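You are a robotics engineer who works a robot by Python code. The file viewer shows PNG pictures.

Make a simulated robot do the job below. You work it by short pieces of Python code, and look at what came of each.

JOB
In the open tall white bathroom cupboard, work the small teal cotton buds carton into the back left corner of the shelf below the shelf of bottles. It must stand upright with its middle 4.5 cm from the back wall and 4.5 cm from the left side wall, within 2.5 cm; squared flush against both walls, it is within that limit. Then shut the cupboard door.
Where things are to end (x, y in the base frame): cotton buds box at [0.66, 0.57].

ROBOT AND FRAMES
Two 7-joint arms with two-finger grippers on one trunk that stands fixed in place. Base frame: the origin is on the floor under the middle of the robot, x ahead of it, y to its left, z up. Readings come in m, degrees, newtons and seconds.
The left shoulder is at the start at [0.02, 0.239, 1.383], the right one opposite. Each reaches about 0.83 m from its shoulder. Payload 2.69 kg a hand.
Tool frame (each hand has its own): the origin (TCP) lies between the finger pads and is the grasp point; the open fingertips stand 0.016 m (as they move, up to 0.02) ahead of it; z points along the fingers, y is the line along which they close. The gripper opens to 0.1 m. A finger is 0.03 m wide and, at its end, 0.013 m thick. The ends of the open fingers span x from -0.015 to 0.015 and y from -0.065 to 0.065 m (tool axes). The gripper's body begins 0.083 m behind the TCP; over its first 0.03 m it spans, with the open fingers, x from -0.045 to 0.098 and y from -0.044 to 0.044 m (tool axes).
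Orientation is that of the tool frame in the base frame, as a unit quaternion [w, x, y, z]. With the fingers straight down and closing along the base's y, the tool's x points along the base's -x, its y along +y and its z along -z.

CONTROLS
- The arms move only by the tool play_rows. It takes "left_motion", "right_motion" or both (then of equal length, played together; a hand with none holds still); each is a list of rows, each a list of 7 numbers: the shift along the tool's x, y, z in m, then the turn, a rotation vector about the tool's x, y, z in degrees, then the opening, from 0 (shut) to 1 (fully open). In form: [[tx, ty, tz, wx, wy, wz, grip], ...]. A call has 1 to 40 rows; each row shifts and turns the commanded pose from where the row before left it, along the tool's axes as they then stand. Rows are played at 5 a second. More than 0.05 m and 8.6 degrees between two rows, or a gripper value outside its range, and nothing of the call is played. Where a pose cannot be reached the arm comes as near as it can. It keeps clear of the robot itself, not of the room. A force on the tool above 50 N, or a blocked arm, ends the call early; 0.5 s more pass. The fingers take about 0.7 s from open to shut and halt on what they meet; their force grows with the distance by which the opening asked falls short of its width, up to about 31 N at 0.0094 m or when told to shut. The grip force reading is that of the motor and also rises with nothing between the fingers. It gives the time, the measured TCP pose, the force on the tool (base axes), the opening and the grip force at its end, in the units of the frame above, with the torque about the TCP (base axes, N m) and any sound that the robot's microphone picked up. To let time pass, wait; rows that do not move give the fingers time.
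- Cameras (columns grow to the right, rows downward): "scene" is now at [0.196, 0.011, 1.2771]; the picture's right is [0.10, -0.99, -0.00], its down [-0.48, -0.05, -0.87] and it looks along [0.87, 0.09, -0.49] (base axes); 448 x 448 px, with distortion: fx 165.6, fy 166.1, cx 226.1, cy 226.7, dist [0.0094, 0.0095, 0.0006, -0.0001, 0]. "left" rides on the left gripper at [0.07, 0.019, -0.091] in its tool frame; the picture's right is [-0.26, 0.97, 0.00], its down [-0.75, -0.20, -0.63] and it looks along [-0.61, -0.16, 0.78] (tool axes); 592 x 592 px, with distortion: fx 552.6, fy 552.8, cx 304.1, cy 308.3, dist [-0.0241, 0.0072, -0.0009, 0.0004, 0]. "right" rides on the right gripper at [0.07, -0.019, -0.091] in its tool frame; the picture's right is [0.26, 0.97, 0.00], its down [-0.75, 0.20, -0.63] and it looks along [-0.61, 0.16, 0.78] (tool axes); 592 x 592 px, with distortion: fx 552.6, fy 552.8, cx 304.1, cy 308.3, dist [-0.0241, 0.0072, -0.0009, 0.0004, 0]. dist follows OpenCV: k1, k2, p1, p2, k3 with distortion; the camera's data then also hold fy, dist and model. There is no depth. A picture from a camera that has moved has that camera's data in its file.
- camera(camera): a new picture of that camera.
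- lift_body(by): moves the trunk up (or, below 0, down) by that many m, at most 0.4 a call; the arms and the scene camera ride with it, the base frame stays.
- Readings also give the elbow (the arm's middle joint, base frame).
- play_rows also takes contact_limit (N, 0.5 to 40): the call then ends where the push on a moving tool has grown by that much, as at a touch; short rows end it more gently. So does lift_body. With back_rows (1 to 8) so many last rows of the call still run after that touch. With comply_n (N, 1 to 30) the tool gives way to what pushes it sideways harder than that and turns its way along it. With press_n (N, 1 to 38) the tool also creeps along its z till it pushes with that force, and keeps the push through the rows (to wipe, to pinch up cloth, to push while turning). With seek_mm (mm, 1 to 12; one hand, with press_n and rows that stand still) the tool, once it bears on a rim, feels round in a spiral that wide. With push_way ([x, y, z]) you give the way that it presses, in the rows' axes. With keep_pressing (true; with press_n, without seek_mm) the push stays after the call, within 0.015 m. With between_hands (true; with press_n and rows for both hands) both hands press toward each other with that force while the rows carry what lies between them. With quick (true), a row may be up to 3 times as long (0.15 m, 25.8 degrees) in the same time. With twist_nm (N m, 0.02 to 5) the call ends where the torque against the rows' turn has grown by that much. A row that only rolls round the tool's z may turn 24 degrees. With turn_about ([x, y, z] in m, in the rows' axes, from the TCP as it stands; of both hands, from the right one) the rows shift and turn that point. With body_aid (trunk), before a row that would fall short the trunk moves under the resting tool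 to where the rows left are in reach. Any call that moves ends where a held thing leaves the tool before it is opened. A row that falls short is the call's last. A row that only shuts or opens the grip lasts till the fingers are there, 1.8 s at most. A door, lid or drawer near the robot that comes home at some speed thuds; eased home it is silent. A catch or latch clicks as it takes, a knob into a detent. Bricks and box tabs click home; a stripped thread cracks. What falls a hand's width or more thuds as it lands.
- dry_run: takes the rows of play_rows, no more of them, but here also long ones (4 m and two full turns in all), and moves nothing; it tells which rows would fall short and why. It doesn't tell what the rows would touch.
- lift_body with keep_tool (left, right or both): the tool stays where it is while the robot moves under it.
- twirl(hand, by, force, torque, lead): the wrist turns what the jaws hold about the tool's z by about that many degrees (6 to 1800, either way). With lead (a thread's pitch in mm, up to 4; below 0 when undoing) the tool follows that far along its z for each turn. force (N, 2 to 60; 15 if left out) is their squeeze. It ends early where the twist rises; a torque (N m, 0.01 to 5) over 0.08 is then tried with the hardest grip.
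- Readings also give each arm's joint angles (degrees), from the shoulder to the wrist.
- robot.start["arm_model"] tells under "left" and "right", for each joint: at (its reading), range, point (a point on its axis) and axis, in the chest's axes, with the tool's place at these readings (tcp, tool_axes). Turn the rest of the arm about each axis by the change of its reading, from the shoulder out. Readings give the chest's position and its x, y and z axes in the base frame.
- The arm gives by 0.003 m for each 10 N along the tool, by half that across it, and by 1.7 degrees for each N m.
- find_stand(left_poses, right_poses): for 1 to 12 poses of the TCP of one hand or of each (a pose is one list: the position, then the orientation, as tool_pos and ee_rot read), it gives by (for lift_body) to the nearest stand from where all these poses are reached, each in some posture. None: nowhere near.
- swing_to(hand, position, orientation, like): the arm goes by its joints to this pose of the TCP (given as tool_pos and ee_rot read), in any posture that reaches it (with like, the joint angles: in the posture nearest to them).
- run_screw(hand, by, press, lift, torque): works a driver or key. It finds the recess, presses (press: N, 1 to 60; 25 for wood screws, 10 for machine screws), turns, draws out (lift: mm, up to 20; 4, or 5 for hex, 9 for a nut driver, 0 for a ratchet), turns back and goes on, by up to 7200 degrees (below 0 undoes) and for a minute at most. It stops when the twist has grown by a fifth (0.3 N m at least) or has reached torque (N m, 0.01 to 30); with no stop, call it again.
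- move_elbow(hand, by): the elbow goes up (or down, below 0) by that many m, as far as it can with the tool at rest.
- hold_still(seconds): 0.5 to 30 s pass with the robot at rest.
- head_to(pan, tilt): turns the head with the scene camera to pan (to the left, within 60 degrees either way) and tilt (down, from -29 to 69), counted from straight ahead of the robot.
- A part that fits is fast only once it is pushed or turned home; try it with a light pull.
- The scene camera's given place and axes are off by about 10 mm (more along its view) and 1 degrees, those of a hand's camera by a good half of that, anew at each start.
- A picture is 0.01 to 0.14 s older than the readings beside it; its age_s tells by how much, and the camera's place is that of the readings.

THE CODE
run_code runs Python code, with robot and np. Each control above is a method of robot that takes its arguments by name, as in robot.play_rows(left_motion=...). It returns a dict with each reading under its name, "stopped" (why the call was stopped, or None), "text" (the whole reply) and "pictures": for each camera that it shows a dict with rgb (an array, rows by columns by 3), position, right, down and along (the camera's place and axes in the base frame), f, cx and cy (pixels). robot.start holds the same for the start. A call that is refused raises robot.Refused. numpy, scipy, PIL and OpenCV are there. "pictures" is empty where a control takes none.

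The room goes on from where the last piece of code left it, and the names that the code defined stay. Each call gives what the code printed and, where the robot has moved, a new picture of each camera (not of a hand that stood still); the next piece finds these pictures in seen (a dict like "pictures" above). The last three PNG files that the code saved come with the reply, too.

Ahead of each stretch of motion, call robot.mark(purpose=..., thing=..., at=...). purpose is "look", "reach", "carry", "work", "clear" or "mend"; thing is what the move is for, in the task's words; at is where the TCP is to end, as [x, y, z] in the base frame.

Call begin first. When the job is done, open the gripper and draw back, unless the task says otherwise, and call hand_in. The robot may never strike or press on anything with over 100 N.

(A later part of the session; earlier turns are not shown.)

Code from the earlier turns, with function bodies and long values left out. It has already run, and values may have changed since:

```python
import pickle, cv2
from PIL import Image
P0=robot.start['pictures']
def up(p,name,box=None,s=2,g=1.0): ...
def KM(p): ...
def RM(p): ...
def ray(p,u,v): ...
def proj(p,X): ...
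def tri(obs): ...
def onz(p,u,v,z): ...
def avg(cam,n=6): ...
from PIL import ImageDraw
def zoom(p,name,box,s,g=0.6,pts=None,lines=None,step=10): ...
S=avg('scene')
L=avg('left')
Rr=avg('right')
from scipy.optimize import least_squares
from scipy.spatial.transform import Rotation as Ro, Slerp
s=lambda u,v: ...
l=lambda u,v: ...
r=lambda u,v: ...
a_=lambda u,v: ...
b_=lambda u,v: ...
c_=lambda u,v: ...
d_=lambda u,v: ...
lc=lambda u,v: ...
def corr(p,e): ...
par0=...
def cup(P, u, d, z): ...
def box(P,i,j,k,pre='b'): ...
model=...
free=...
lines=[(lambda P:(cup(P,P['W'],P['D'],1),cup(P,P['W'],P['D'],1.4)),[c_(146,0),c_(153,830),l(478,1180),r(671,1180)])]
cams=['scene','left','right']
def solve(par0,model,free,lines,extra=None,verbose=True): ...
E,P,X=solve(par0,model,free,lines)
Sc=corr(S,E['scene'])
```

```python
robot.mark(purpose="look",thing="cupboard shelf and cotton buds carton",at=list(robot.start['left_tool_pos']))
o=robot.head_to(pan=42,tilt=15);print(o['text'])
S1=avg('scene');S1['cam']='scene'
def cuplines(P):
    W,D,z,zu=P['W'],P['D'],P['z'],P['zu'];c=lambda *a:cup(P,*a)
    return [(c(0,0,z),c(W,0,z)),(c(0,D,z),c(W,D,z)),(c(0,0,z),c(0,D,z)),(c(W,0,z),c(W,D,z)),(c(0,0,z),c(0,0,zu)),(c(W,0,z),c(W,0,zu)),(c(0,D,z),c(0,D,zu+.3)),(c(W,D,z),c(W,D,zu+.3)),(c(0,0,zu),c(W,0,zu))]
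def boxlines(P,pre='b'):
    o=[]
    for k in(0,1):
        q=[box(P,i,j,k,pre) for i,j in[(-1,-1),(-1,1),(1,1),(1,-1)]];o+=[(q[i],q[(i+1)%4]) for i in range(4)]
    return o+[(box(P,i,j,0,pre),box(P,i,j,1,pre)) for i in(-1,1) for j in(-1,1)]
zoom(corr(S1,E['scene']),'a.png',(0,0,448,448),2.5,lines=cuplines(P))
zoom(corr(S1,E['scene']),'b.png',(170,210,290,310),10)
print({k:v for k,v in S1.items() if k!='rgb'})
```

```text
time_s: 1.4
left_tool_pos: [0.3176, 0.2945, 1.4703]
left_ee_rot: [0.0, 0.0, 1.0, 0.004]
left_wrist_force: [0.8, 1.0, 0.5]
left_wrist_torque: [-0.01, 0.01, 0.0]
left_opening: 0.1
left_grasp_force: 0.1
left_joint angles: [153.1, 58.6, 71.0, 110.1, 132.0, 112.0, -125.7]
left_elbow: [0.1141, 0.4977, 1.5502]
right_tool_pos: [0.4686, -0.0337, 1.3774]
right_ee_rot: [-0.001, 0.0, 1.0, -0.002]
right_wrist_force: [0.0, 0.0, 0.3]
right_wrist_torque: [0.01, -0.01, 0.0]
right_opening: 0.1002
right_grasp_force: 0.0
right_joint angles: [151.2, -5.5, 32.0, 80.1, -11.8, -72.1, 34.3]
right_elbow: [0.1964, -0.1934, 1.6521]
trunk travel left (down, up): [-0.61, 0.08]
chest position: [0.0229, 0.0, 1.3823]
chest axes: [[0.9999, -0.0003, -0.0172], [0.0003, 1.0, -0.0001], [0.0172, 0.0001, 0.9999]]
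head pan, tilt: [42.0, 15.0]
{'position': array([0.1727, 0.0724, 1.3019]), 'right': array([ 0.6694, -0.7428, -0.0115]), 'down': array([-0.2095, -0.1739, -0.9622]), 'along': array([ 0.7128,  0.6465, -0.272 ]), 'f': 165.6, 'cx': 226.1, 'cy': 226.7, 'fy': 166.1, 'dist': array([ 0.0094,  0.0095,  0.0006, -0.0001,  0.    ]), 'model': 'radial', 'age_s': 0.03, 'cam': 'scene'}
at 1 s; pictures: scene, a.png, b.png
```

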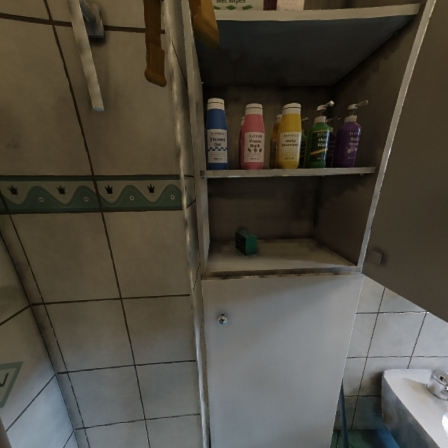

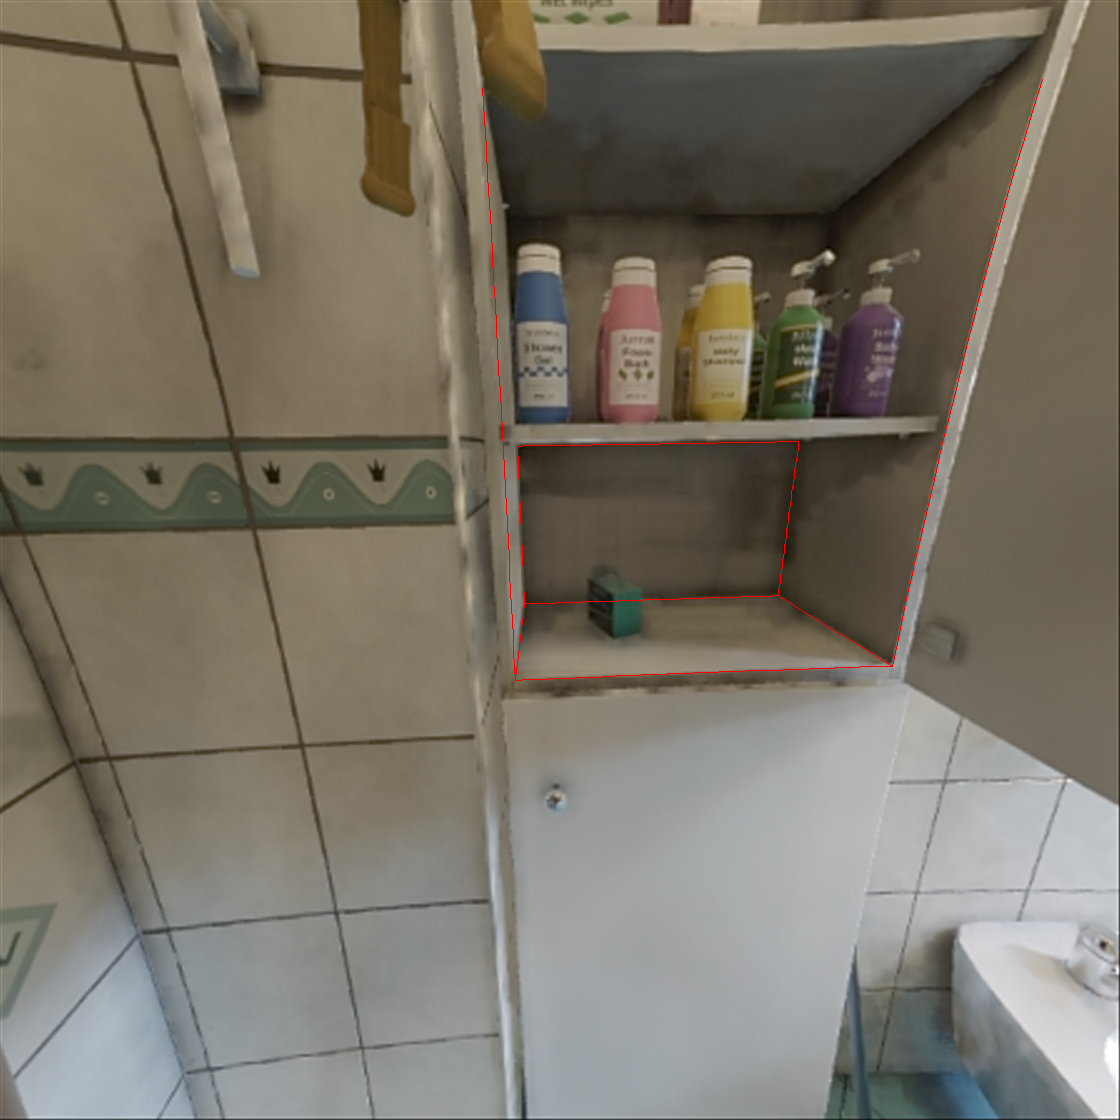

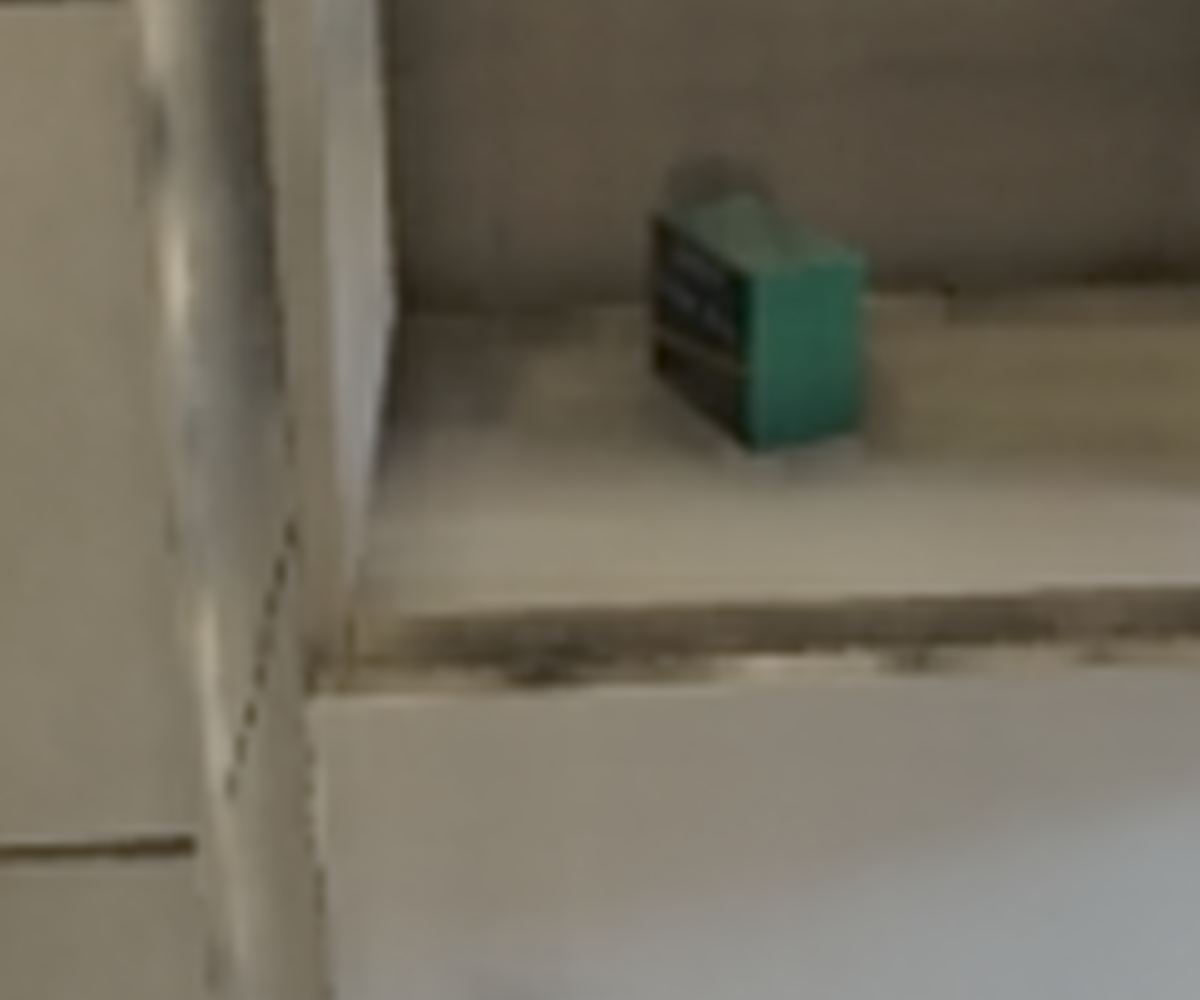

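```python
e_=lambda u,v:(S1,170+u/10,210+v/10)
f_=lambda u,v:(S1,u/2.5,v/2.5)
model[0][1].append(e_(397,315));model[1][1].append(e_(347,622));model[2][1].append(f_(779,596));model[3][1].append(f_(892,665))
model[6][1].append(e_(750,452));model[7][1].append(e_(860,436));model[8][1].append(e_(750,268));model[9][1].append(e_(864,257));model[10][1].append(e_(652,212));model[11][1].append(e_(654,374))
free[8][0].append(f_(555,798));free[9][0].append(e_(305,705));free[10][0].append(f_(905,683))
free.append(([s(112,738),f_(473,737)],None));free.append(([l(1090,213),f_(455,523)],None))
E,P,X=solve(P,model,free,lines);print(X[-5:]);print(cup(P,.045,.045,P['z']))
def tocup(P,Y):
    n=np.array([np.cos(P['th']),np.sin(P['th']),0]);t=np.array([n[1],-n[0],0]);Y=np.array(Y,float);q=Y-[P['ox'],P['oy'],0]
    return np.stack([q@t,-q@n,q[...,2]],-1)
Sc=corr(S,E['scene']);S1c=corr(S1,E['scene'])
print(tocup(P,X[-5:]));print('wall foot',tocup(P,onz(Sc,*s(377,1080)[1:],0)),tocup(P,onz(Sc,*s(345,1118)[1:],0)))
print('carton',tocup(P,box(P,0,0,0)),'elbow',tocup(P,o['left_elbow']),'tcp',tocup(P,o['left_tool_pos']),'shoulder',tocup(P,[.02,.239,1.38]))
AM=robot.start['arm_model']
def fk(h,q,chest,axes):
    m=AM[h];R=np.eye(3);t=np.zeros(3);pts=[]
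    for i in range(7):
        p=np.array(m['point'][i]);pts.append(R@p+t);ax=np.array(m['axis'][i]);ax=ax/np.linalg.norm(ax)
        Ri=Ro.from_rotvec(ax*np.radians(q[i]-m['at'][i])).as_matrix();t=t+R@(p-Ri@p);R=R@Ri
    pts.append(R@np.array(m['tcp'])+t);A=np.array(axes).T
    return np.array(pts)@A.T+chest,A@R@np.array(m['tool_axes']).T
for h in('left','right'):
    pts,R=fk(h,o[h+'_joint angles'],o['chest position'],o['chest axes']);print(pts,R,o[h+'_tool_pos'],o[h+'_elbow'],sep='\n')
```

```text
m 1 scene [-0.4394 -1.6339]
m 8 scene [0.4756 1.0151]
scene [-0.0055 -0.0063 -0.0145] [-0.0731 -0.5652  0.0725]
left [ 0.002  -0.0019 -0.0073] [0.0305 0.4069 0.1371]
right [ 0.001  -0.0013  0.0004] [ 0.1729 -0.2584 -0.3733]
ox 0.6617 0.005
oy 0.6445 0.0056
th 45.34 0.27
W 0.508 0.0042
D 0.2786 0.0033
z 1.0236 0.0022
zu 1.3191 0.0021
bx 0.6888 0.0048
by 0.4509 0.0041
bth 64.83 1.06
bl 0.0924 0.0035
bw 0.0488 0.0013
bh 0.074 0.0013
[[0.4725 0.3821 0.8707]
 [0.445  0.4461 1.004 ]
 [0.8123 0.0739 1.0118]
 [0.3892 0.4334 0.9871]
 [0.3869 0.4273 1.2426]]
[0.6621 0.5809 1.0236]
[[ 0.0499  0.3196  0.8707]
 [-0.0148  0.2934  1.004 ]
 [ 0.5082  0.3     1.0118]
 [-0.0455  0.3417  0.9871]
 [-0.0429  0.3477  1.2426]]
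wall foot [-0.0364  0.3471  0.    ] [-0.0934  0.3524  0.    ]
carton [0.1554 0.1187 1.0236] elbow [-0.2863  0.4893  1.5502] tcp [0.0012 0.4908 1.4703] shoulder [-0.1714  0.7395  1.38  ]
[[0.0191 0.1697 1.3828]
 [0.0191 0.2387 1.3827]
 [0.0419 0.3213 1.4277]
 [0.1146 0.4993 1.5495]
 [0.1786 0.446  1.6042]
 [0.2868 0.293  1.6807]
 [0.2878 0.2934 1.6257]
 [0.2903 0.2946 1.4757]]
[[-0.9999  0.0004  0.0172]
 [ 0.0006  1.      0.0077]
 [-0.0172  0.0078 -0.9999]]
[0.3176, 0.2945, 1.4703]
[0.1141, 0.4977, 1.5502]
[[ 0.019  -0.1699  1.3828]
 [ 0.0189 -0.2389  1.3828]
 [ 0.0654 -0.2296  1.4671]
 [ 0.1948 -0.1924  1.6506]
 [ 0.2805 -0.1413  1.6501]
 [ 0.4404 -0.0329  1.5901]
 [ 0.4414 -0.033   1.5351]
 [ 0.4437 -0.0335  1.3852]]
[[-0.9999 -0.0006  0.016 ]
 [-0.0007  1.     -0.0029]
 [-0.016  -0.0029 -0.9999]]
[0.4686, -0.0337, 1.3774]
[0.1964, -0.1934, 1.6521]
at 1 s; pictures: none, as the robot has not moved
```

```python
def q2R(q): return Ro.from_quat([q[1],q[2],q[3],q[0]]).as_matrix()
def R2q(R): q=Ro.from_matrix(R).as_quat();return [float(q[3]),float(q[0]),float(q[1]),float(q[2])]
def hp(h,p,roll=0):
    h,p=np.radians([h,p]);z=np.array([np.cos(h)*np.cos(p),np.sin(h)*np.cos(p),-np.sin(p)]);y=np.array([np.sin(h),-np.cos(h),0])
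    return np.stack([np.cross(y,z),y,z],1)@Ro.from_euler('z',roll,degrees=True).as_matrix()
st=o
TO={}
for h in('left','right'):
    pts,R=fk(h,o[h+'_joint angles'],o['chest position'],o['chest axes']);TO[h]=(R.T@(o[h+'_tool_pos']-pts[-1]),R.T@q2R(o[h+'_ee_rot']))
def fk2(h,q,dz=0):
    pts,R=fk(h,q,np.array(st['chest position'])+[0,0,dz],st['chest axes']);pts[-1]+=R@TO[h][0];return pts,R@TO[h][1]
def ik(h,p,R,q0,dz=0,w=1e-4,elb=None):
    lo,hi=np.array(AM[h]['range']).T
    def f(q):
        pts,Rq=fk2(h,q,dz);return np.r_[(pts[-1]-p)*10,Ro.from_matrix(Rq@R.T).as_rotvec()*2,(q-q0)*w,(pts[3]-elb)*.1 if elb is not None else []]
    so=least_squares(f,np.clip(q0,lo+1.1,hi-1.1),bounds=(lo+1,hi-1));return so.x,np.linalg.norm(so.fun[:6])
def hd(h): return np.array([np.cos(np.radians(h)),np.sin(np.radians(h)),0])
G=box(P,0,0,.55)-.015*hd(65);T=cup(P,.048,.051,G[2])-.015*hd(52)
print(G,T)
rng=np.random.default_rng(0);lo,hi=np.array(AM['left']['range']).T
for pit,roll in[(20,0),(40,180)]:
    print(pit,roll,robot.find_stand(left_poses=[list(G)+R2q(hp(65,pit,roll)),list(T)+R2q(hp(52,pit,roll))])['text'])
    for dz in(-.15,-.22):
        for name,elb in(('out',[.28,.42,1.3+dz]),('down',[.3,.26,1.1+dz])):
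            got=[]
            for i in range(8):
                q,e=ik('left',G,hp(65,pit,roll),rng.uniform(lo,hi),dz,1e-6,np.array(elb))
                if e<.01 and not any(np.abs(q-g).max()<10 for g in got):
                    got.append(q);q2,e2=ik('left',T,hp(52,pit,roll),q,dz)
                    print(dz,name,q.round(),tocup(P,fk2('left',q,dz)[0][3]),q2.round(),round(e2,3),tocup(P,fk2('left',q2,dz)[0][3]))
```

```text
[0.6825 0.4373 1.0643] [0.6508 0.5627 1.0643]
20 0 by: -0.2
-0.15 out [  83.   26.   91.   49. -163.  -86.  -86.] [-0.0402  0.4468  1.1958] [  82.   51.   91.   67. -163.  -67.  -91.] 0.0 [-0.1744  0.418   1.2015]
-0.15 out [ 76.  25. 109.  49.   3.  87.  88.] [-0.0391  0.4521  1.1681] [ 71.  49. 111.  67.   9.  69.  81.] 0.0 [-0.1737  0.423   1.168 ]
-0.15 down [  64.   17.  146.   49.  152.  -84. -107.] [-0.0172  0.4801  1.1178] [  55.   37.  146.   64.  163.  -69. -113.] 0.212 [-0.1328  0.4489  1.0971]
-0.15 down [ 96. -17. -56.  49. 163.  37.  94.] [0.1022 0.5687 1.2505] [ 98. -10. -62.  67. 160.   0.  91.] 0.0 [0.0763 0.5345 1.2629]
-0.15 down [ 64.  17. 146.  49. -28.  84.  73.] [-0.0172  0.4801  1.1177] [ 55.  40. 146.  67.  -8.  69.  64.] 0.0 [-0.1499  0.4436  1.1049]
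-0.22 out [ 79.  25. 119.  51.  -3.  91.  78.] [-0.0356  0.4503  1.1164] [ 72.  48. 123.  69.   8.  74.  68.] 0.0 [-0.1675  0.4216  1.1058]
-0.22 out [  70.  -11. -146.   51.   92.  -62. -131.] [0.0807 0.5566 1.0772] [  64.   -1. -142.   69.  127.  -51. -168.] 0.0 [0.0318 0.5205 1.0399]
-0.22 out [  73.   21.  136.   51.  163.  -90. -109.] [-0.0231  0.4616  1.0919] [  62.   36.  146.   64.  163.  -75. -119.] 0.306 [-0.1176  0.4396  1.0555]
-0.22 down [  88.   27.   95.   51. -163.  -90.  -93.] [-0.0436  0.4431  1.1554] [  87.   52.   96.   69. -160.  -71. -100.] 0.0 [-0.1777  0.4167  1.1534]
-0.22 down [ 70.  17. 146.  51. -26.  88.  67.] [-0.013   0.4707  1.0793] [ 62.  41. 146.  69.  -4.  74.  57.] 0.0 [-0.1443  0.4329  1.0648]
-0.22 down [  70.  -11. -146.   51.  -88.   62.   49.] [0.0807 0.5567 1.077 ] [  64.   -1. -142.   69.  -53.   51.   12.] 0.0 [0.0318 0.5205 1.0399]
40 180 by: None
-0.15 out [  76.   25.  111.   48. -160.  -88.   85.] [-0.0385  0.4517  1.1714] [  71.   49.  113.   65. -153.  -73.   72.] 0.0 [-0.1702  0.423   1.1685]
-0.15 out [ 76.  25. 111.  48.  20.  88. -95.] [-0.0385  0.4517  1.1714] [  71.   49.  113.   65.   27.   73. -108.] 0.0 [-0.1702  0.423   1.1685]
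-0.15 down [  65.   17.  146.   48.  -10.   89. -109.] [-0.0168  0.4772  1.1251] [  57.   40.  146.   65.    9.   78. -122.] 0.0 [-0.1466  0.4411  1.1116]
-0.15 down [  65.  -10. -146.   48.  -73.   70. -131.] [0.0701 0.5557 1.122 ] [  59.   -0. -141.   65.  -48.   63. -166.] 0.0 [0.0199 0.5258 1.0842]
-0.15 down [  65.  -10. -146.   48.  107.  -70.   49.] [0.0701 0.5557 1.1221] [  59.   -0. -141.   65.  132.  -63.   14.] 0.0 [0.02   0.5258 1.0843]
-0.22 out [  81.   25.  117.   50. -163.  -94.   78.] [-0.0353  0.4489  1.1265] [  75.   48.  121.   67. -154.  -81.   64.] 0.0 [-0.1646  0.4201  1.1151]
-0.22 out [  72.  -10. -146.   50.  106.  -75.   44.] [0.0788 0.5503 1.0858] [  66.   -1. -140.   67.  129.  -68.   10.] 0.0 [0.0341 0.5159 1.053 ]
-0.22 out [  79.   24.  121.   50.   14.   94. -103.] [-0.0333  0.4506  1.1211] [  73.   47.  125.   67.   24.   81. -118.] 0.0 [-0.1617  0.4214  1.1079]
-0.22 down [  72.   17.  146.   50.   -9.   95. -114.] [-0.0119  0.4688  1.0881] [  64.   41.  146.   67.   11.   84. -127.] 0.0 [-0.1399  0.4311  1.0721]
-0.22 down [  81.   25.  117.   50. -163.  -94.   78.] [-0.0353  0.449   1.1265] [  75.   48.  121.   67. -154.  -81.   64.] 0.0 [-0.1646  0.4201  1.1151]
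-0.22 down [  72.  -10. -146.   50.  106.  -75.   44.] [0.0788 0.5504 1.0857] [  66.   -1. -140.   67.  129.  -68.   10.] 0.0 [0.0342 0.5159 1.053 ]
at 1 s; pictures: scene
```

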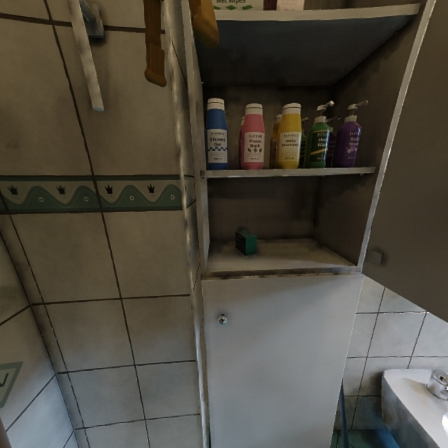

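```python
def mkrows(p0,R0,poses):
    rows=[];p,R=np.array(p0,float),R0
    for p1,R1,g in poses:
        rows.append([float(v) for v in np.r_[R.T@(p1-p),Ro.from_matrix(R.T@R1).as_rotvec(degrees=True),g]]);p,R=np.array(p1),R1
    return rows
def cur(h): return np.array(st[h+'_tool_pos']),q2R(st[h+'_ee_rot'])
for pit,roll in[(20,0),(40,0),(20,180),(30,180),(40,180),(45,180)]:
    print(pit,roll,[robot.find_stand(left_poses=[list(p)+R2q(hp(h,pit,roll))])['text'] for p,h in((G,65),(T,52),(T,60),(G-.015*hd(65),65),(T-.015*hd(55),55))])
p0,R0=cur('left')
for pit in (20,40):
  for g in (G,T):
    print(robot.dry_run(left_motion=mkrows(p0,R0,[(g+[0,0,.19],hp(65 if g is G else 55,pit,180),1)]))['text'])
```

```text
20 0 ['by: -0.2', 'by: -0.2', 'by: -0.2', 'by: -0.2', 'by: -0.2']
40 0 ['by: None', 'by: -0.2', 'by: -0.2', 'by: -0.2', 'by: -0.2']
20 180 ['by: -0.2', 'by: -0.2', 'by: -0.2', 'by: -0.2', 'by: -0.2']
30 180 ['by: -0.2', 'by: -0.2', 'by: -0.2', 'by: -0.2', 'by: -0.2']
40 180 ['by: None', 'by: -0.2', 'by: -0.2', 'by: -0.2', 'by: -0.2']
45 180 ['by: None', 'by: -0.1', 'by: None', 'by: None', 'by: -0.1']
every row is in reach
every row is in reach
every row is in reach
every row is in reach
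at 1 s; pictures: scene
```

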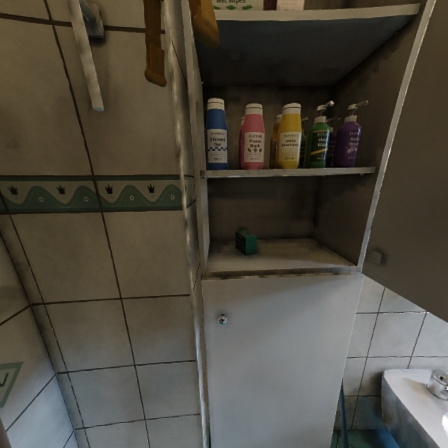

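```python
MODE='B'
def fk2(h,q,dz=0):
    c=np.array(st['chest position'])+dz*np.array(st['chest axes'][2]);pts,R=fk(h,q,c,st['chest axes'])
    if MODE=='B':
        A=np.array(st['chest axes']).T;pts=pts@A.T;R=A@R
    u,_,vt=np.linalg.svd(R);return pts,u@vt
for h in('left','right'):print(fk2(h,st[h+'_joint angles'])[0][-1],st[h+'_tool_pos'])
def sdbox(Y,lo,hi):
    q=np.maximum(np.array(lo)-Y,Y-np.array(hi));return np.linalg.norm(np.maximum(q,0),axis=-1)+np.minimum(q.max(-1),0)
def obst(P):
    W,D,z,zu=P['W'],P['D'],P['z'],P['zu']
    return dict(tile=([-1,-.1,0],[-.035,.352,2.5]),side=([-.018,-.02,.3],[0,D,2]),rside=([W,-.02,.3],[W+.018,D,2]),shelf=([-.018,0,.3],[W,D+.02,z]),upper=([0,0,zu],[W,D-.01,2]),back=([0,-.1,.3],[W,0,2]))
def clear(h,q,dz=0):
    pts,R=fk2(h,q,dz);seg=dict(up=np.linspace(pts[1],pts[3],20),fore=np.linspace(pts[3],pts[5],30),hand=np.linspace(pts[5],pts[7]-.083*R[:,2],10),tcp=pts[7:8])
    return {k:min((round(float(sdbox(tocup(P,v),*b).min()),3),n) for n,b in obst(P).items()) for k,v in seg.items()}
DZ=-.18;PIT=40;zg=P['z']+.05
G=box(P,0,0,0)-.02*hd(65);G[2]=zg
HT=55;T=cup(P,.048,.053,zg)-.02*hd(HT)
PRE=G-.17*hd(65)+[0,0,.05]
print(tocup(P,PRE))
for q3 in(20,0,-20,-40,-60):
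    lo,hi=np.array(AM['left']['range']).T
    def f(q):
        pts,Rq=fk2('left',q,DZ);return np.r_[(pts[-1]-PRE)*10,Ro.from_matrix(Rq@hp(65,PIT,180).T).as_rotvec()*2,(q[2]-q3)*.01]
    so=least_squares(f,[130,0,q3,90,120,80,-80],bounds=(lo,hi));q=so.x
    print('q3',q3,q.round(),round(so.cost,5),fk2('left',q,DZ)[0][3])
    for (pa,ha),(pb,hb) in(((PRE,65),(G,65)),((G,65),(T,HT))):
        for t in np.linspace(0,1,8)[1:]:
            q,e=ik('left',pa+(pb-pa)*t,hp(ha+(hb-ha)*t,PIT,180),q,DZ)
        print('   ',q.round(),round(e,3),tocup(P,fk2('left',q,DZ)[0][3]),clear('left',q,DZ))
p0,R0=cur('left')
for x in(.6,.62,.63,.64,.65,.66,.67,.7):
    print(x,robot.dry_run(left_motion=mkrows(p0,R0,[(np.array([x,.239,1.383-.205]),R0,1)]))['text'])
```

```text
[0.3158 0.2946 1.4706] [0.3176, 0.2945, 1.4703]
[ 0.4675 -0.0335  1.3774] [0.4686, -0.0337, 1.3774]
[0.2193 0.2976 1.1236]
q3 20 [133.   1.  20.  78. 106.  68. -64.] 0.0 [0.2964 0.233  1.3959]
    [116.  13.  15.  54. 102.  58. -81.] 0.0 [0.008  0.4732 1.312 ] {'up': (0.129, 'tile'), 'fore': (0.107, 'upper'), 'hand': (0.103, 'shelf'), 'tcp': (0.05, 'shelf')}
    [125.  28.   8.  66.  91.  40. -87.] 0.0 [-0.0832  0.4431  1.3364] {'up': (0.091, 'tile'), 'fore': (0.016, 'tile'), 'hand': (0.062, 'side'), 'tcp': (0.05, 'shelf')}
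q3 0 [135. -14.   0.  78. 130.  54. -73.] 0.0 [0.2809 0.1586 1.3994]
    [117.   3.  -6.  54. 125.  49. -86.] 0.0 [0.0425 0.5024 1.3178] {'up': (0.169, 'tile'), 'fore': (0.109, 'upper'), 'hand': (0.103, 'shelf'), 'tcp': (0.05, 'shelf')}
    [124.  16. -13.  66. 116.  27. -92.] 0.0 [-0.0301  0.4683  1.3465] {'up': (0.116, 'tile'), 'fore': (0.05, 'side'), 'hand': (0.062, 'side'), 'tcp': (0.05, 'shelf')}
q3 -20 [134. -23. -12.  78. 147.  47. -83.] 0.00323 [0.275  0.1185 1.3857]
    [116.  -3. -19.  54. 142.  44. -93.] 0.0 [0.0639 0.5205 1.3121] {'up': (0.195, 'tile'), 'fore': (0.111, 'upper'), 'hand': (0.103, 'shelf'), 'tcp': (0.05, 'shelf')}
    [ 122.   10.  -23.   66.  135.   22. -102.] 0.0 [-0.0027  0.4812  1.342 ] {'up': (0.133, 'tile'), 'fore': (0.059, 'side'), 'hand': (0.062, 'side'), 'tcp': (0.05, 'shelf')}
q3 -40 [133. -23. -14.  76. 151.  48. -86.] 0.03709 [0.2778 0.1193 1.3826]
    [116.  -4. -21.  54. 144.  43. -93.] 0.0 [0.0662 0.5225 1.311 ] {'up': (0.198, 'tile'), 'fore': (0.111, 'upper'), 'hand': (0.103, 'shelf'), 'tcp': (0.05, 'shelf')}
    [ 122.    9.  -24.   66.  137.   21. -103.] 0.0 [-0.      0.4825  1.3412] {'up': (0.135, 'tile'), 'fore': (0.059, 'side'), 'hand': (0.062, 'side'), 'tcp': (0.05, 'shelf')}
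q3 -60 [132. -23. -16.  74. 154.  48. -89.] 0.10743 [0.2812 0.1202 1.3786]
    [116.  -4. -21.  54. 144.  43. -93.] 0.0 [0.0662 0.5225 1.311 ] {'up': (0.198, 'tile'), 'fore': (0.111, 'upper'), 'hand': (0.103, 'shelf'), 'tcp': (0.05, 'shelf')}
    [ 122.    9.  -24.   66.  137.   21. -103.] 0.0 [-0.      0.4825  1.3412] {'up': (0.135, 'tile'), 'fore': (0.059, 'side'), 'hand': (0.062, 'side'), 'tcp': (0.05, 'shelf')}
0.6 every row is in reach
0.62 every row is in reach
0.63 every row is in reach
0.64 every row is in reach
0.65 left hand would fall short: row 1 (row 1: joint 7 at its end (1 is at the shoulder); short by 0.007 m and 0.0 degrees; no clear posture reaches the last pose from here; it does with the tool turned by [0.0, -15.0, 0.0] degrees about the base axes; with body_aid the robot looks for a place from which the rows are in reach)
0.66 left hand would fall short: row 1 (row 1: joint 7 at its end (1 is at the shoulder); short by 0.02 m and 0.0 degrees; no clear posture reaches the last pose from here; it does with the tool turned by [21.0, -21.0, 0.0] degrees about the base axes; with body_aid the robot looks for a place from which the rows are in reach)
0.67 left hand would fall short: row 1 (row 1: joint 7 at its end (1 is at the shoulder); short by 0.033 m and 0.0 degrees; no clear posture reaches the last pose from here; it does with the tool turned by [0.0, -30.0, 0.0] degrees about the base axes; with body_aid the robot looks for a place from which the rows are in reach)
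0.7 left hand would fall short: row 1 (row 1: joint 7 at its end (1 is at the shoulder); short by 0.072 m and 0.0 degrees; no clear posture reaches the last pose from here; it does with the tool turned by [0.0, -30.0, 0.0] degrees about the base axes; with body_aid the robot looks for a place from which the rows are in reach)
at 1 s; pictures: scene
```

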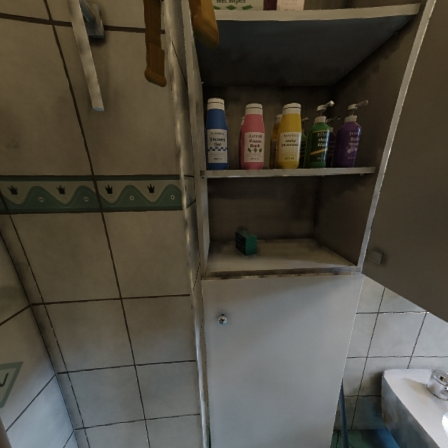

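```python
q0=np.array(st['left_joint angles'])
qp,e=ik('left',PRE,hp(65,PIT,180),np.array([134,-17,-6,74,138,50,-78.]),DZ);print(qp,e)
for t in np.linspace(0,1,11):
    q=q0+(qp-q0)*t;pts,R=fk2('left',q,DZ)
    print(round(t,1),tocup(P,pts[7]),tocup(P,pts[3]),clear('left',q,DZ))
print(robot.dry_run(left_motion=mkrows(p0,R0,[(PRE-[0,0,DZ],hp(65,PIT,180),1),(G-[0,0,DZ],hp(65,PIT,180),1),(T-[0,0,DZ],hp(58,PIT,180),1)]))['text'])
```

```text
[135.0648 -18.7987  -5.849   78.3505 137.8142  50.1075 -76.999 ] 2.723294168182286e-06
0.0 [-0.0045  0.4964  1.2906] [-0.2725  0.4733  1.3674] {'up': (0.121, 'tile'), 'fore': (0.121, 'tile'), 'hand': (0.148, 'tile'), 'tcp': (0.148, 'tile')}
0.1 [0.0367 0.4929 1.2654] [-0.2361  0.4756  1.3904] {'up': (0.124, 'tile'), 'fore': (0.124, 'tile'), 'hand': (0.159, 'tile'), 'tcp': (0.158, 'tile')}
0.2 [0.0717 0.486  1.2346] [-0.1978  0.4811  1.4085] {'up': (0.129, 'tile'), 'fore': (0.128, 'tile'), 'hand': (0.176, 'tile'), 'tcp': (0.171, 'tile')}
0.3 [0.0999 0.4746 1.2008] [-0.1585  0.4897  1.4218] {'up': (0.138, 'tile'), 'fore': (0.129, 'tile'), 'hand': (0.193, 'tile'), 'tcp': (0.182, 'tile')}
0.4 [0.1213 0.458  1.167 ] [-0.1189  0.5014  1.4303] {'up': (0.149, 'tile'), 'fore': (0.137, 'tile'), 'hand': (0.193, 'upper'), 'tcp': (0.189, 'tile')}
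0.5 [0.137  0.436  1.1365] [-0.0799  0.5161  1.4342] {'up': (0.164, 'tile'), 'fore': (0.15, 'tile'), 'hand': (0.184, 'upper'), 'tcp': (0.178, 'shelf')}
0.6 [0.1488 0.4092 1.1125] [-0.0422  0.5338  1.4336] {'up': (0.182, 'tile'), 'fore': (0.17, 'tile'), 'hand': (0.178, 'upper'), 'tcp': (0.142, 'shelf')}
0.7 [0.1596 0.3791 1.0979] [-0.0065  0.5542  1.4289] {'up': (0.204, 'tile'), 'fore': (0.177, 'upper'), 'hand': (0.176, 'upper'), 'tcp': (0.11, 'shelf')}
0.8 [0.1727 0.348  1.0947] [0.0266 0.5773 1.4206] {'up': (0.234, 'tile'), 'fore': (0.178, 'upper'), 'hand': (0.164, 'shelf'), 'tcp': (0.087, 'shelf')}
0.9 [0.1917 0.3194 1.1035] [0.0565 0.6029 1.4088] {'up': (0.267, 'tile'), 'fore': (0.181, 'upper'), 'hand': (0.158, 'shelf'), 'tcp': (0.083, 'shelf')}
1.0 [0.2193 0.2976 1.1236] [0.0827 0.6308 1.3943] {'up': (0.303, 'tile'), 'fore': (0.188, 'upper'), 'hand': (0.164, 'shelf'), 'tcp': (0.1, 'shelf')}
every row is in reach
at 1 s; pictures: scene
```

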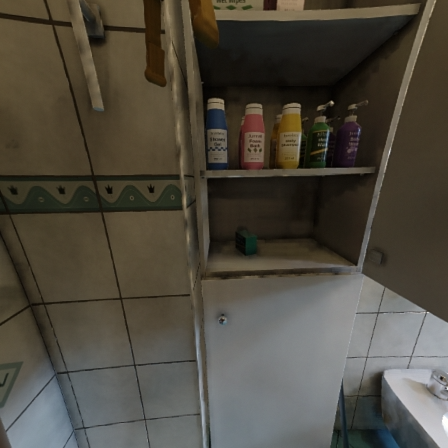

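```python
robot.mark(purpose="reach",thing="cotton buds carton",at=[float(v) for v in G])
st=robot.lift_body(by=DZ);print(st['text'])
if st['stopped'] is None:
    st=robot.swing_to(hand='left',position=[float(v) for v in PRE],orientation=R2q(hp(65,PIT,180)),like=[float(v) for v in qp]);print(st['text'])
for MODE in 'AB':
    for h in('left','right'):
        pts,R=fk2(h,st[h+'_joint angles']);print(MODE,h,pts[-1]-st[h+'_tool_pos'],pts[3]-st[h+'_elbow'])
```

```text
time_s: 4.3
left_tool_pos: [0.3187, 0.2947, 1.2921]
left_ee_rot: [0.0, 0.0, 1.0, 0.004]
left_wrist_force: [0.2, 0.1, 0.0]
left_wrist_torque: [0.02, 0.01, -0.02]
left_opening: 0.1
left_grasp_force: 0.1
left_joint angles: [152.9, 58.2, 70.8, 109.4, 131.7, 111.9, -126.1]
left_elbow: [0.116, 0.4965, 1.3684]
right_tool_pos: [0.4686, -0.0346, 1.1986]
right_ee_rot: [-0.001, 0.0, 1.0, -0.002]
right_wrist_force: [0.3, 1.0, 0.2]
right_wrist_torque: [-0.03, 0.02, 0.0]
right_opening: 0.1002
right_grasp_force: 0.0
right_joint angles: [150.8, -5.6, 31.8, 79.4, -11.8, -72.5, 34.1]
right_elbow: [0.1984, -0.1931, 1.4669]
trunk travel left (down, up): [-0.43, 0.26]
chest position: [0.0207, 0.001, 1.2023]
chest axes: [[0.9998, -0.0002, -0.0174], [0.0002, 1.0, -0.0001], [0.0174, 0.0001, 0.9998]]
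head pan, tilt: [42.1, 15.0]
time_s: 8.1
left_tool_pos: [0.6082, 0.2781, 1.1229]
left_ee_rot: [0.355, -0.486, 0.766, 0.228]
left_wrist_force: [-0.2, 0.3, 0.1]
left_wrist_torque: [0.03, 0.0, 0.01]
left_opening: 0.1
left_grasp_force: 0.1
left_joint angles: [136.0, -15.5, -1.1, 79.6, 131.3, 52.3, -73.4]
left_elbow: [0.2572, 0.153, 1.4056]
right_tool_pos: [0.4684, -0.0348, 1.1981]
right_ee_rot: [-0.001, 0.0, 1.0, -0.002]
right_wrist_force: [0.4, 0.7, 0.5]
right_wrist_torque: [0.01, 0.01, -0.01]
right_opening: 0.1002
right_grasp_force: 0.0
right_joint angles: [150.8, -5.6, 31.8, 79.5, -11.8, -72.3, 34.1]
right_elbow: [0.1984, -0.1931, 1.4669]
trunk travel left (down, up): [-0.43, 0.26]
chest position: [0.0207, 0.0008, 1.2024]
chest axes: [[0.9998, -0.0001, -0.0173], [0.0001, 1.0, 0.0], [0.0173, 0.0, 0.9998]]
head pan, tilt: [42.1, 15.0]
A left [-0.0222  0.0011  0.011 ] [-0.0031  0.0009  0.0003]
A right [-0.0244  0.0018  0.0066] [-0.0039  0.002   0.0024]
B left [-0.0027  0.001   0.0007] [ 0.0212  0.0009 -0.0044]
B right [-0.0036  0.0017 -0.0013] [ 0.0215  0.002  -0.0013]
at 8 s; pictures: scene, right, left
```

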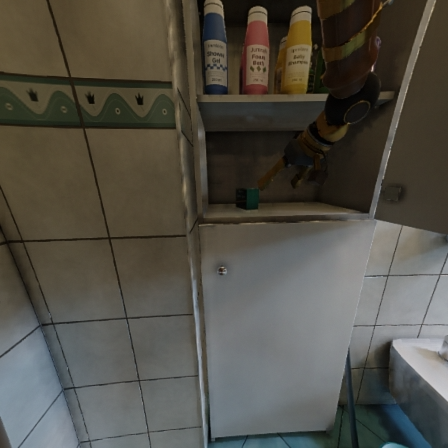

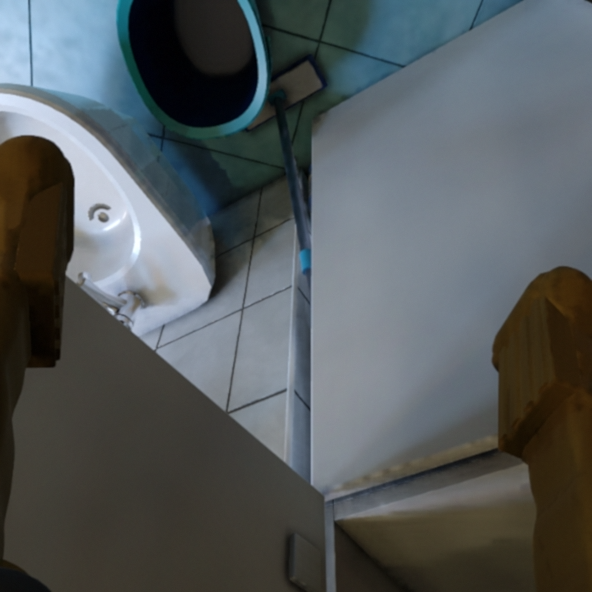

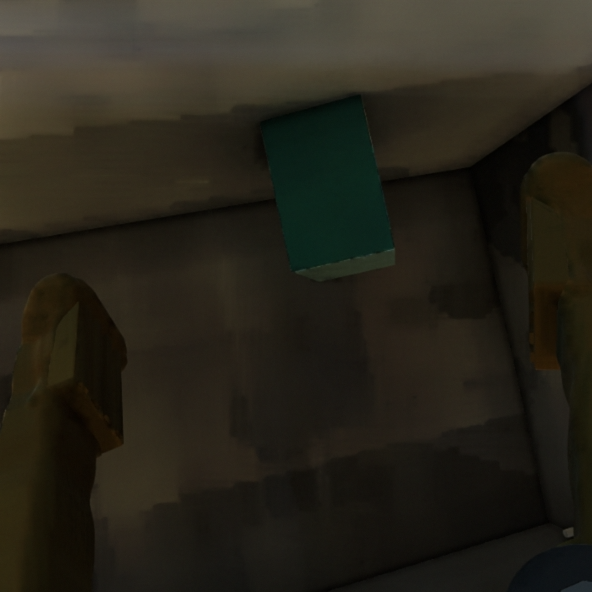

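```python
S2=avg('scene');S2['cam']='scene';L2=avg('left');L2['cam']='left';R2=avg('right',2);R2['cam']='right'
zoom(corr(L2,E['left']),'a.png',(0,0,592,592),2,g=.5,lines=cuplines(P)+boxlines(P))
zoom(L2,'b.png',(240,60,540,310),4,g=.45)
MODE='B';pb=fk2('left',st['left_joint angles'])[0];MODE='A';pa=fk2('left',st['left_joint angles'])[0];MODE='B'
zoom(corr(S2,E['scene']),'c.png',(170,0,420,250),5,g=.45,pts=np.r_[pb[4:],pa[4:]],lines=cuplines(P)+[(pb[4],pb[5]),(pb[5],pb[7])])
```

```text
at 8 s; pictures: a.png, b.png, c.png
```

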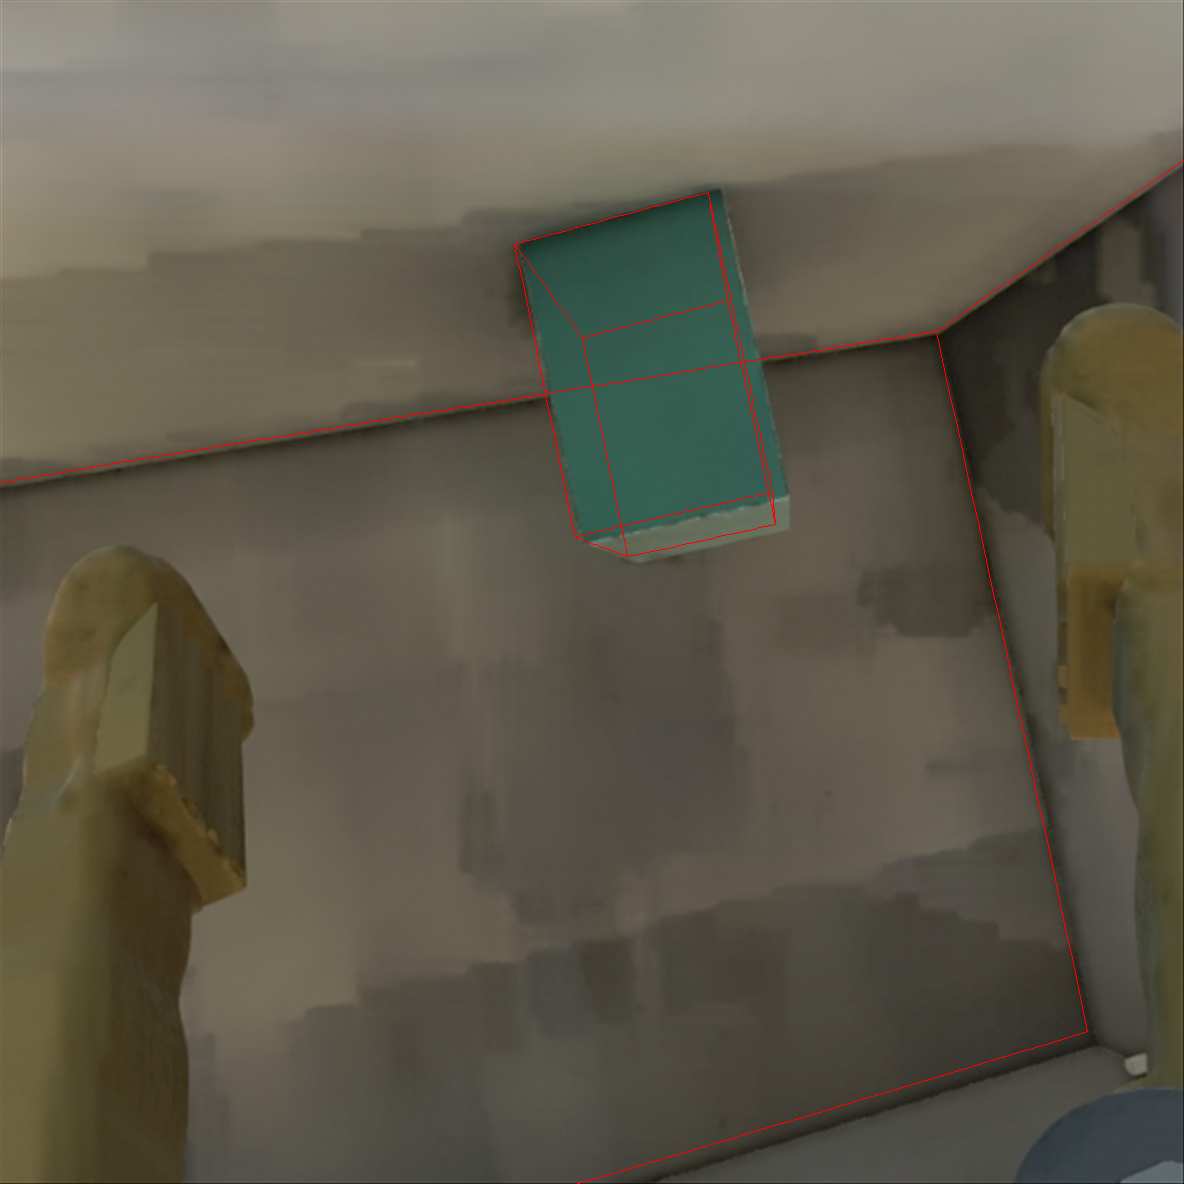

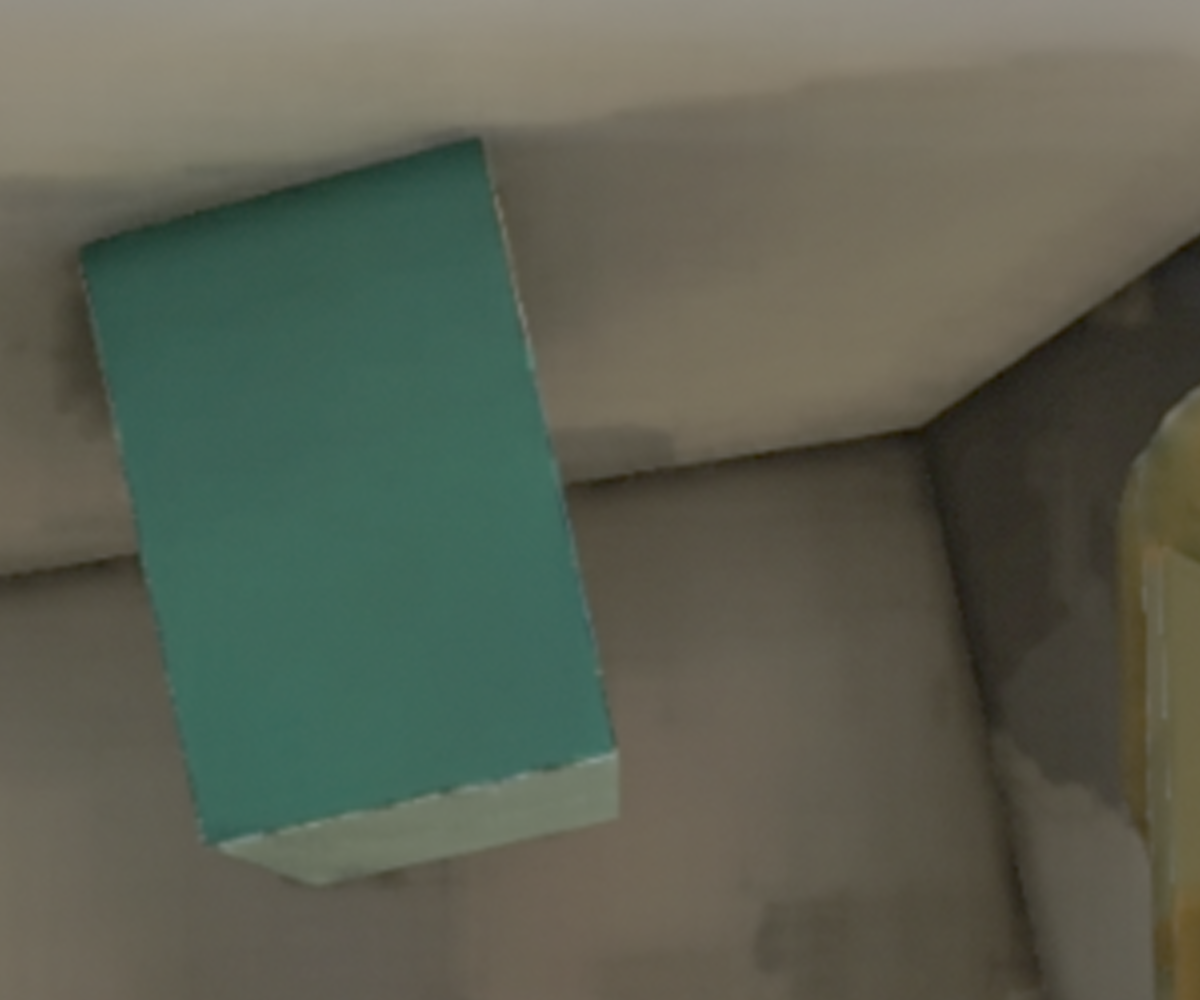

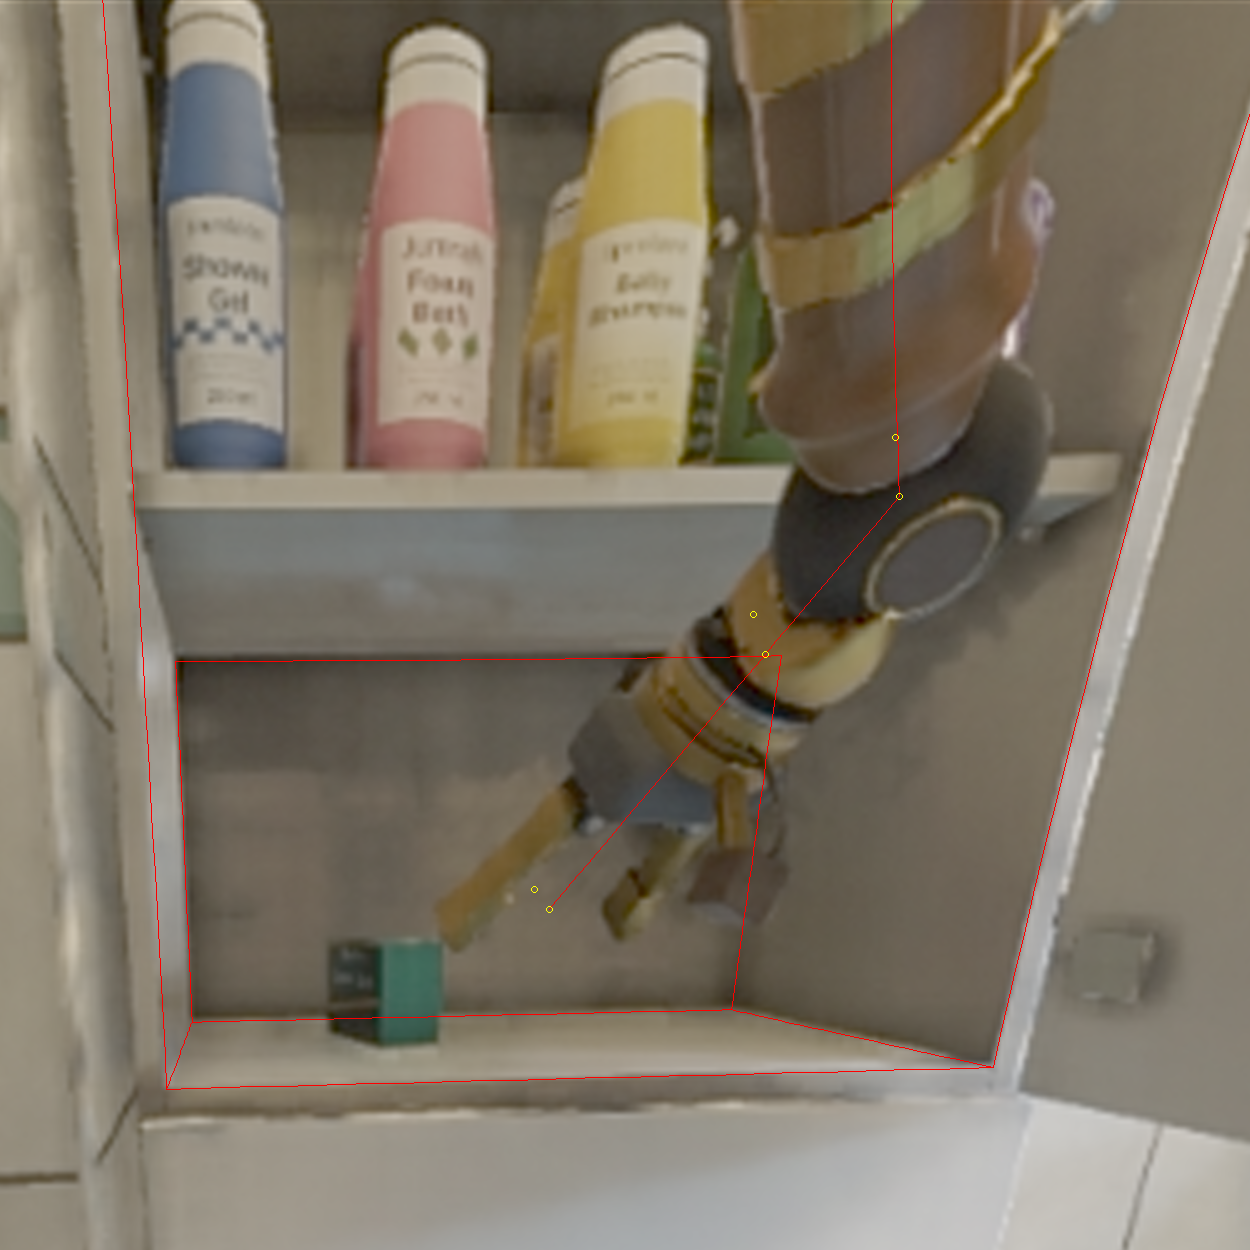

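```python
g_=lambda u,v:(L2,240+u/4,60+v/4)
h_=lambda u,v:(S2,170+u/5,v/5)
model[0][1].append(g_(924,428));model[4][1].extend([(L2,1096/2,1046/2),h_(178,655)])
model[6][1].extend([g_(482,138),h_(381,1046)]);model[7][1].extend([g_(79,248),h_(438,1042)]);model[8][1].extend([g_(617,750),h_(381,941)]);model[9][1].extend([g_(203,846),h_(443,940)]);model[10][1].extend([g_(619,818),h_(330,941)])
model.append((lambda P:box(P,1,1,1),[g_(317,886)]))
lines.append((lambda P:(cup(P,0,0,P['z']),cup(P,.3,0,P['z'])),[(L2,0,244),g_(0,576)]))
lines.append((lambda P:(cup(P,0,0,P['z']),cup(P,0,.2,P['z'])),[(L2,591.5,82),g_(1200,233)]))
lines.append((lambda P:(cup(P,0,P['D'],1),cup(P,0,P['D'],1.3)),[h_(133,495),h_(165,1060)]))
model[3][1].append((R2,335,520));free[10][0].extend([(R2,324,497),h_(1019,1094)]);free[9][0].append(h_(140,1123))
E,P,X=solve(P,model,free,lines);print(cup(P,.045,.045,P['z']),tocup(P,box(P,0,0,0)),tocup(P,[.66,.57,1]))
```

```text
m 1 scene [-0.2792 -1.6775]
m 1 scene [ 0.955  -0.5441]
m 2 left [-0.7076  2.2959]
f 9 scene [ 0.4002 -0.911 ]
scene [-0.0057 -0.0069 -0.0149] [-0.2114 -0.5122  0.1313]
left [ 0.0022 -0.0028 -0.0041] [0.1308 0.2526 0.2972]
right [ 0.0019 -0.0037  0.0024] [ 0.262  -0.2822 -0.3091]
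ox 0.6601 0.0013
oy 0.6398 0.0022
th 45.05 0.21
W 0.5035 0.0018
D 0.2766 0.0017
z 1.0249 0.001
zu 1.3195 0.0015
bx 0.6843 0.0012
by 0.447 0.0019
bth 65.2 0.49
bl 0.0897 0.0025
bw 0.0492 0.0006
bh 0.074 0.0006
[0.6601 0.5762 1.0249] [0.1534 0.1194 1.0249] [0.0493 0.0495 1.    ]
at 8 s; pictures: none, as the robot has not moved
```

```python
def ease(t): return t*t*(3-2*t)
def brief(st,hs=('left',)):
    print('t',st['time_s'],'stopped',st['stopped'],'chest',st['chest position'])
    for h in hs:
        print(h,st[h+'_tool_pos'],'cup',tocup(P,st[h+'_tool_pos']),'F',st[h+'_wrist_force'],'open',st[h+'_opening'],st[h+'_grasp_force'],'q',st[h+'_joint angles'],'elbow',tocup(P,st[h+'_elbow']))
        print('  ',clear(h,st[h+'_joint angles']))
    for ln in st['text'].split('\n'):
        if not ln.startswith(('time_s','left_','right_','trunk t','chest','head')):print('>>',ln)
HG=np.degrees(P['bth']);zg=P['z']+.05
G=box(P,0,0,0)-.02*hd(HG);G[2]=zg;RG=hp(HG,PIT,180)
p0,R0=cur('left');sl=Slerp([0,1],Ro.from_matrix([R0,RG]))
poses=[(p0+(G-p0)*ease(t),sl(ease(t)).as_matrix(),1-.2*ease(t)) for t in np.linspace(0,1,10)[1:]]
rows=mkrows(p0,R0,poses);print(robot.dry_run(left_motion=rows)['text'])
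robot.mark(purpose="reach",thing="cotton buds carton",at=[float(v) for v in G])
st=robot.play_rows(left_motion=rows);brief(st)
if st['stopped'] is None and np.linalg.norm(st['left_tool_pos']-G)<.004:
    st=robot.play_rows(left_motion=[[0,0,0,0,0,0,.43]]);brief(st)
```

```text
every row is in reach
t 10.4 stopped None chest [0.0207, 0.0009, 1.2025]
left [0.6762, 0.4291, 1.0753] cup [0.1603 0.1378 1.0753] F [-0.8, 0.3, 0.2] open 0.081 0.0 q [119.4, 4.5, -1.8, 58.1, 118.5, 49.9, -82.0] elbow [0.0225 0.509  1.3313]
   {'up': (0.158, 'tile'), 'fore': (0.107, 'upper'), 'hand': (0.104, 'shelf'), 'tcp': (0.05, 'shelf')}
>> left joints allow a turn about the tool's z of: [80.0, -270.0]
t 11.1 stopped None chest [0.0207, 0.0009, 1.2026]
left [0.6761, 0.4307, 1.0754] cup [0.1591 0.1367 1.0754] F [-0.9, -0.8, 0.4] open 0.0491 16.5 q [119.2, 4.7, -1.6, 57.6, 118.7, 50.2, -82.3] elbow [0.0172 0.508  1.3349]
   {'up': (0.157, 'tile'), 'fore': (0.107, 'upper'), 'hand': (0.104, 'shelf'), 'tcp': (0.05, 'shelf')}
>> left joints allow a turn about the tool's z of: [80.0, -270.0]
at 11 s; pictures: scene, left
```

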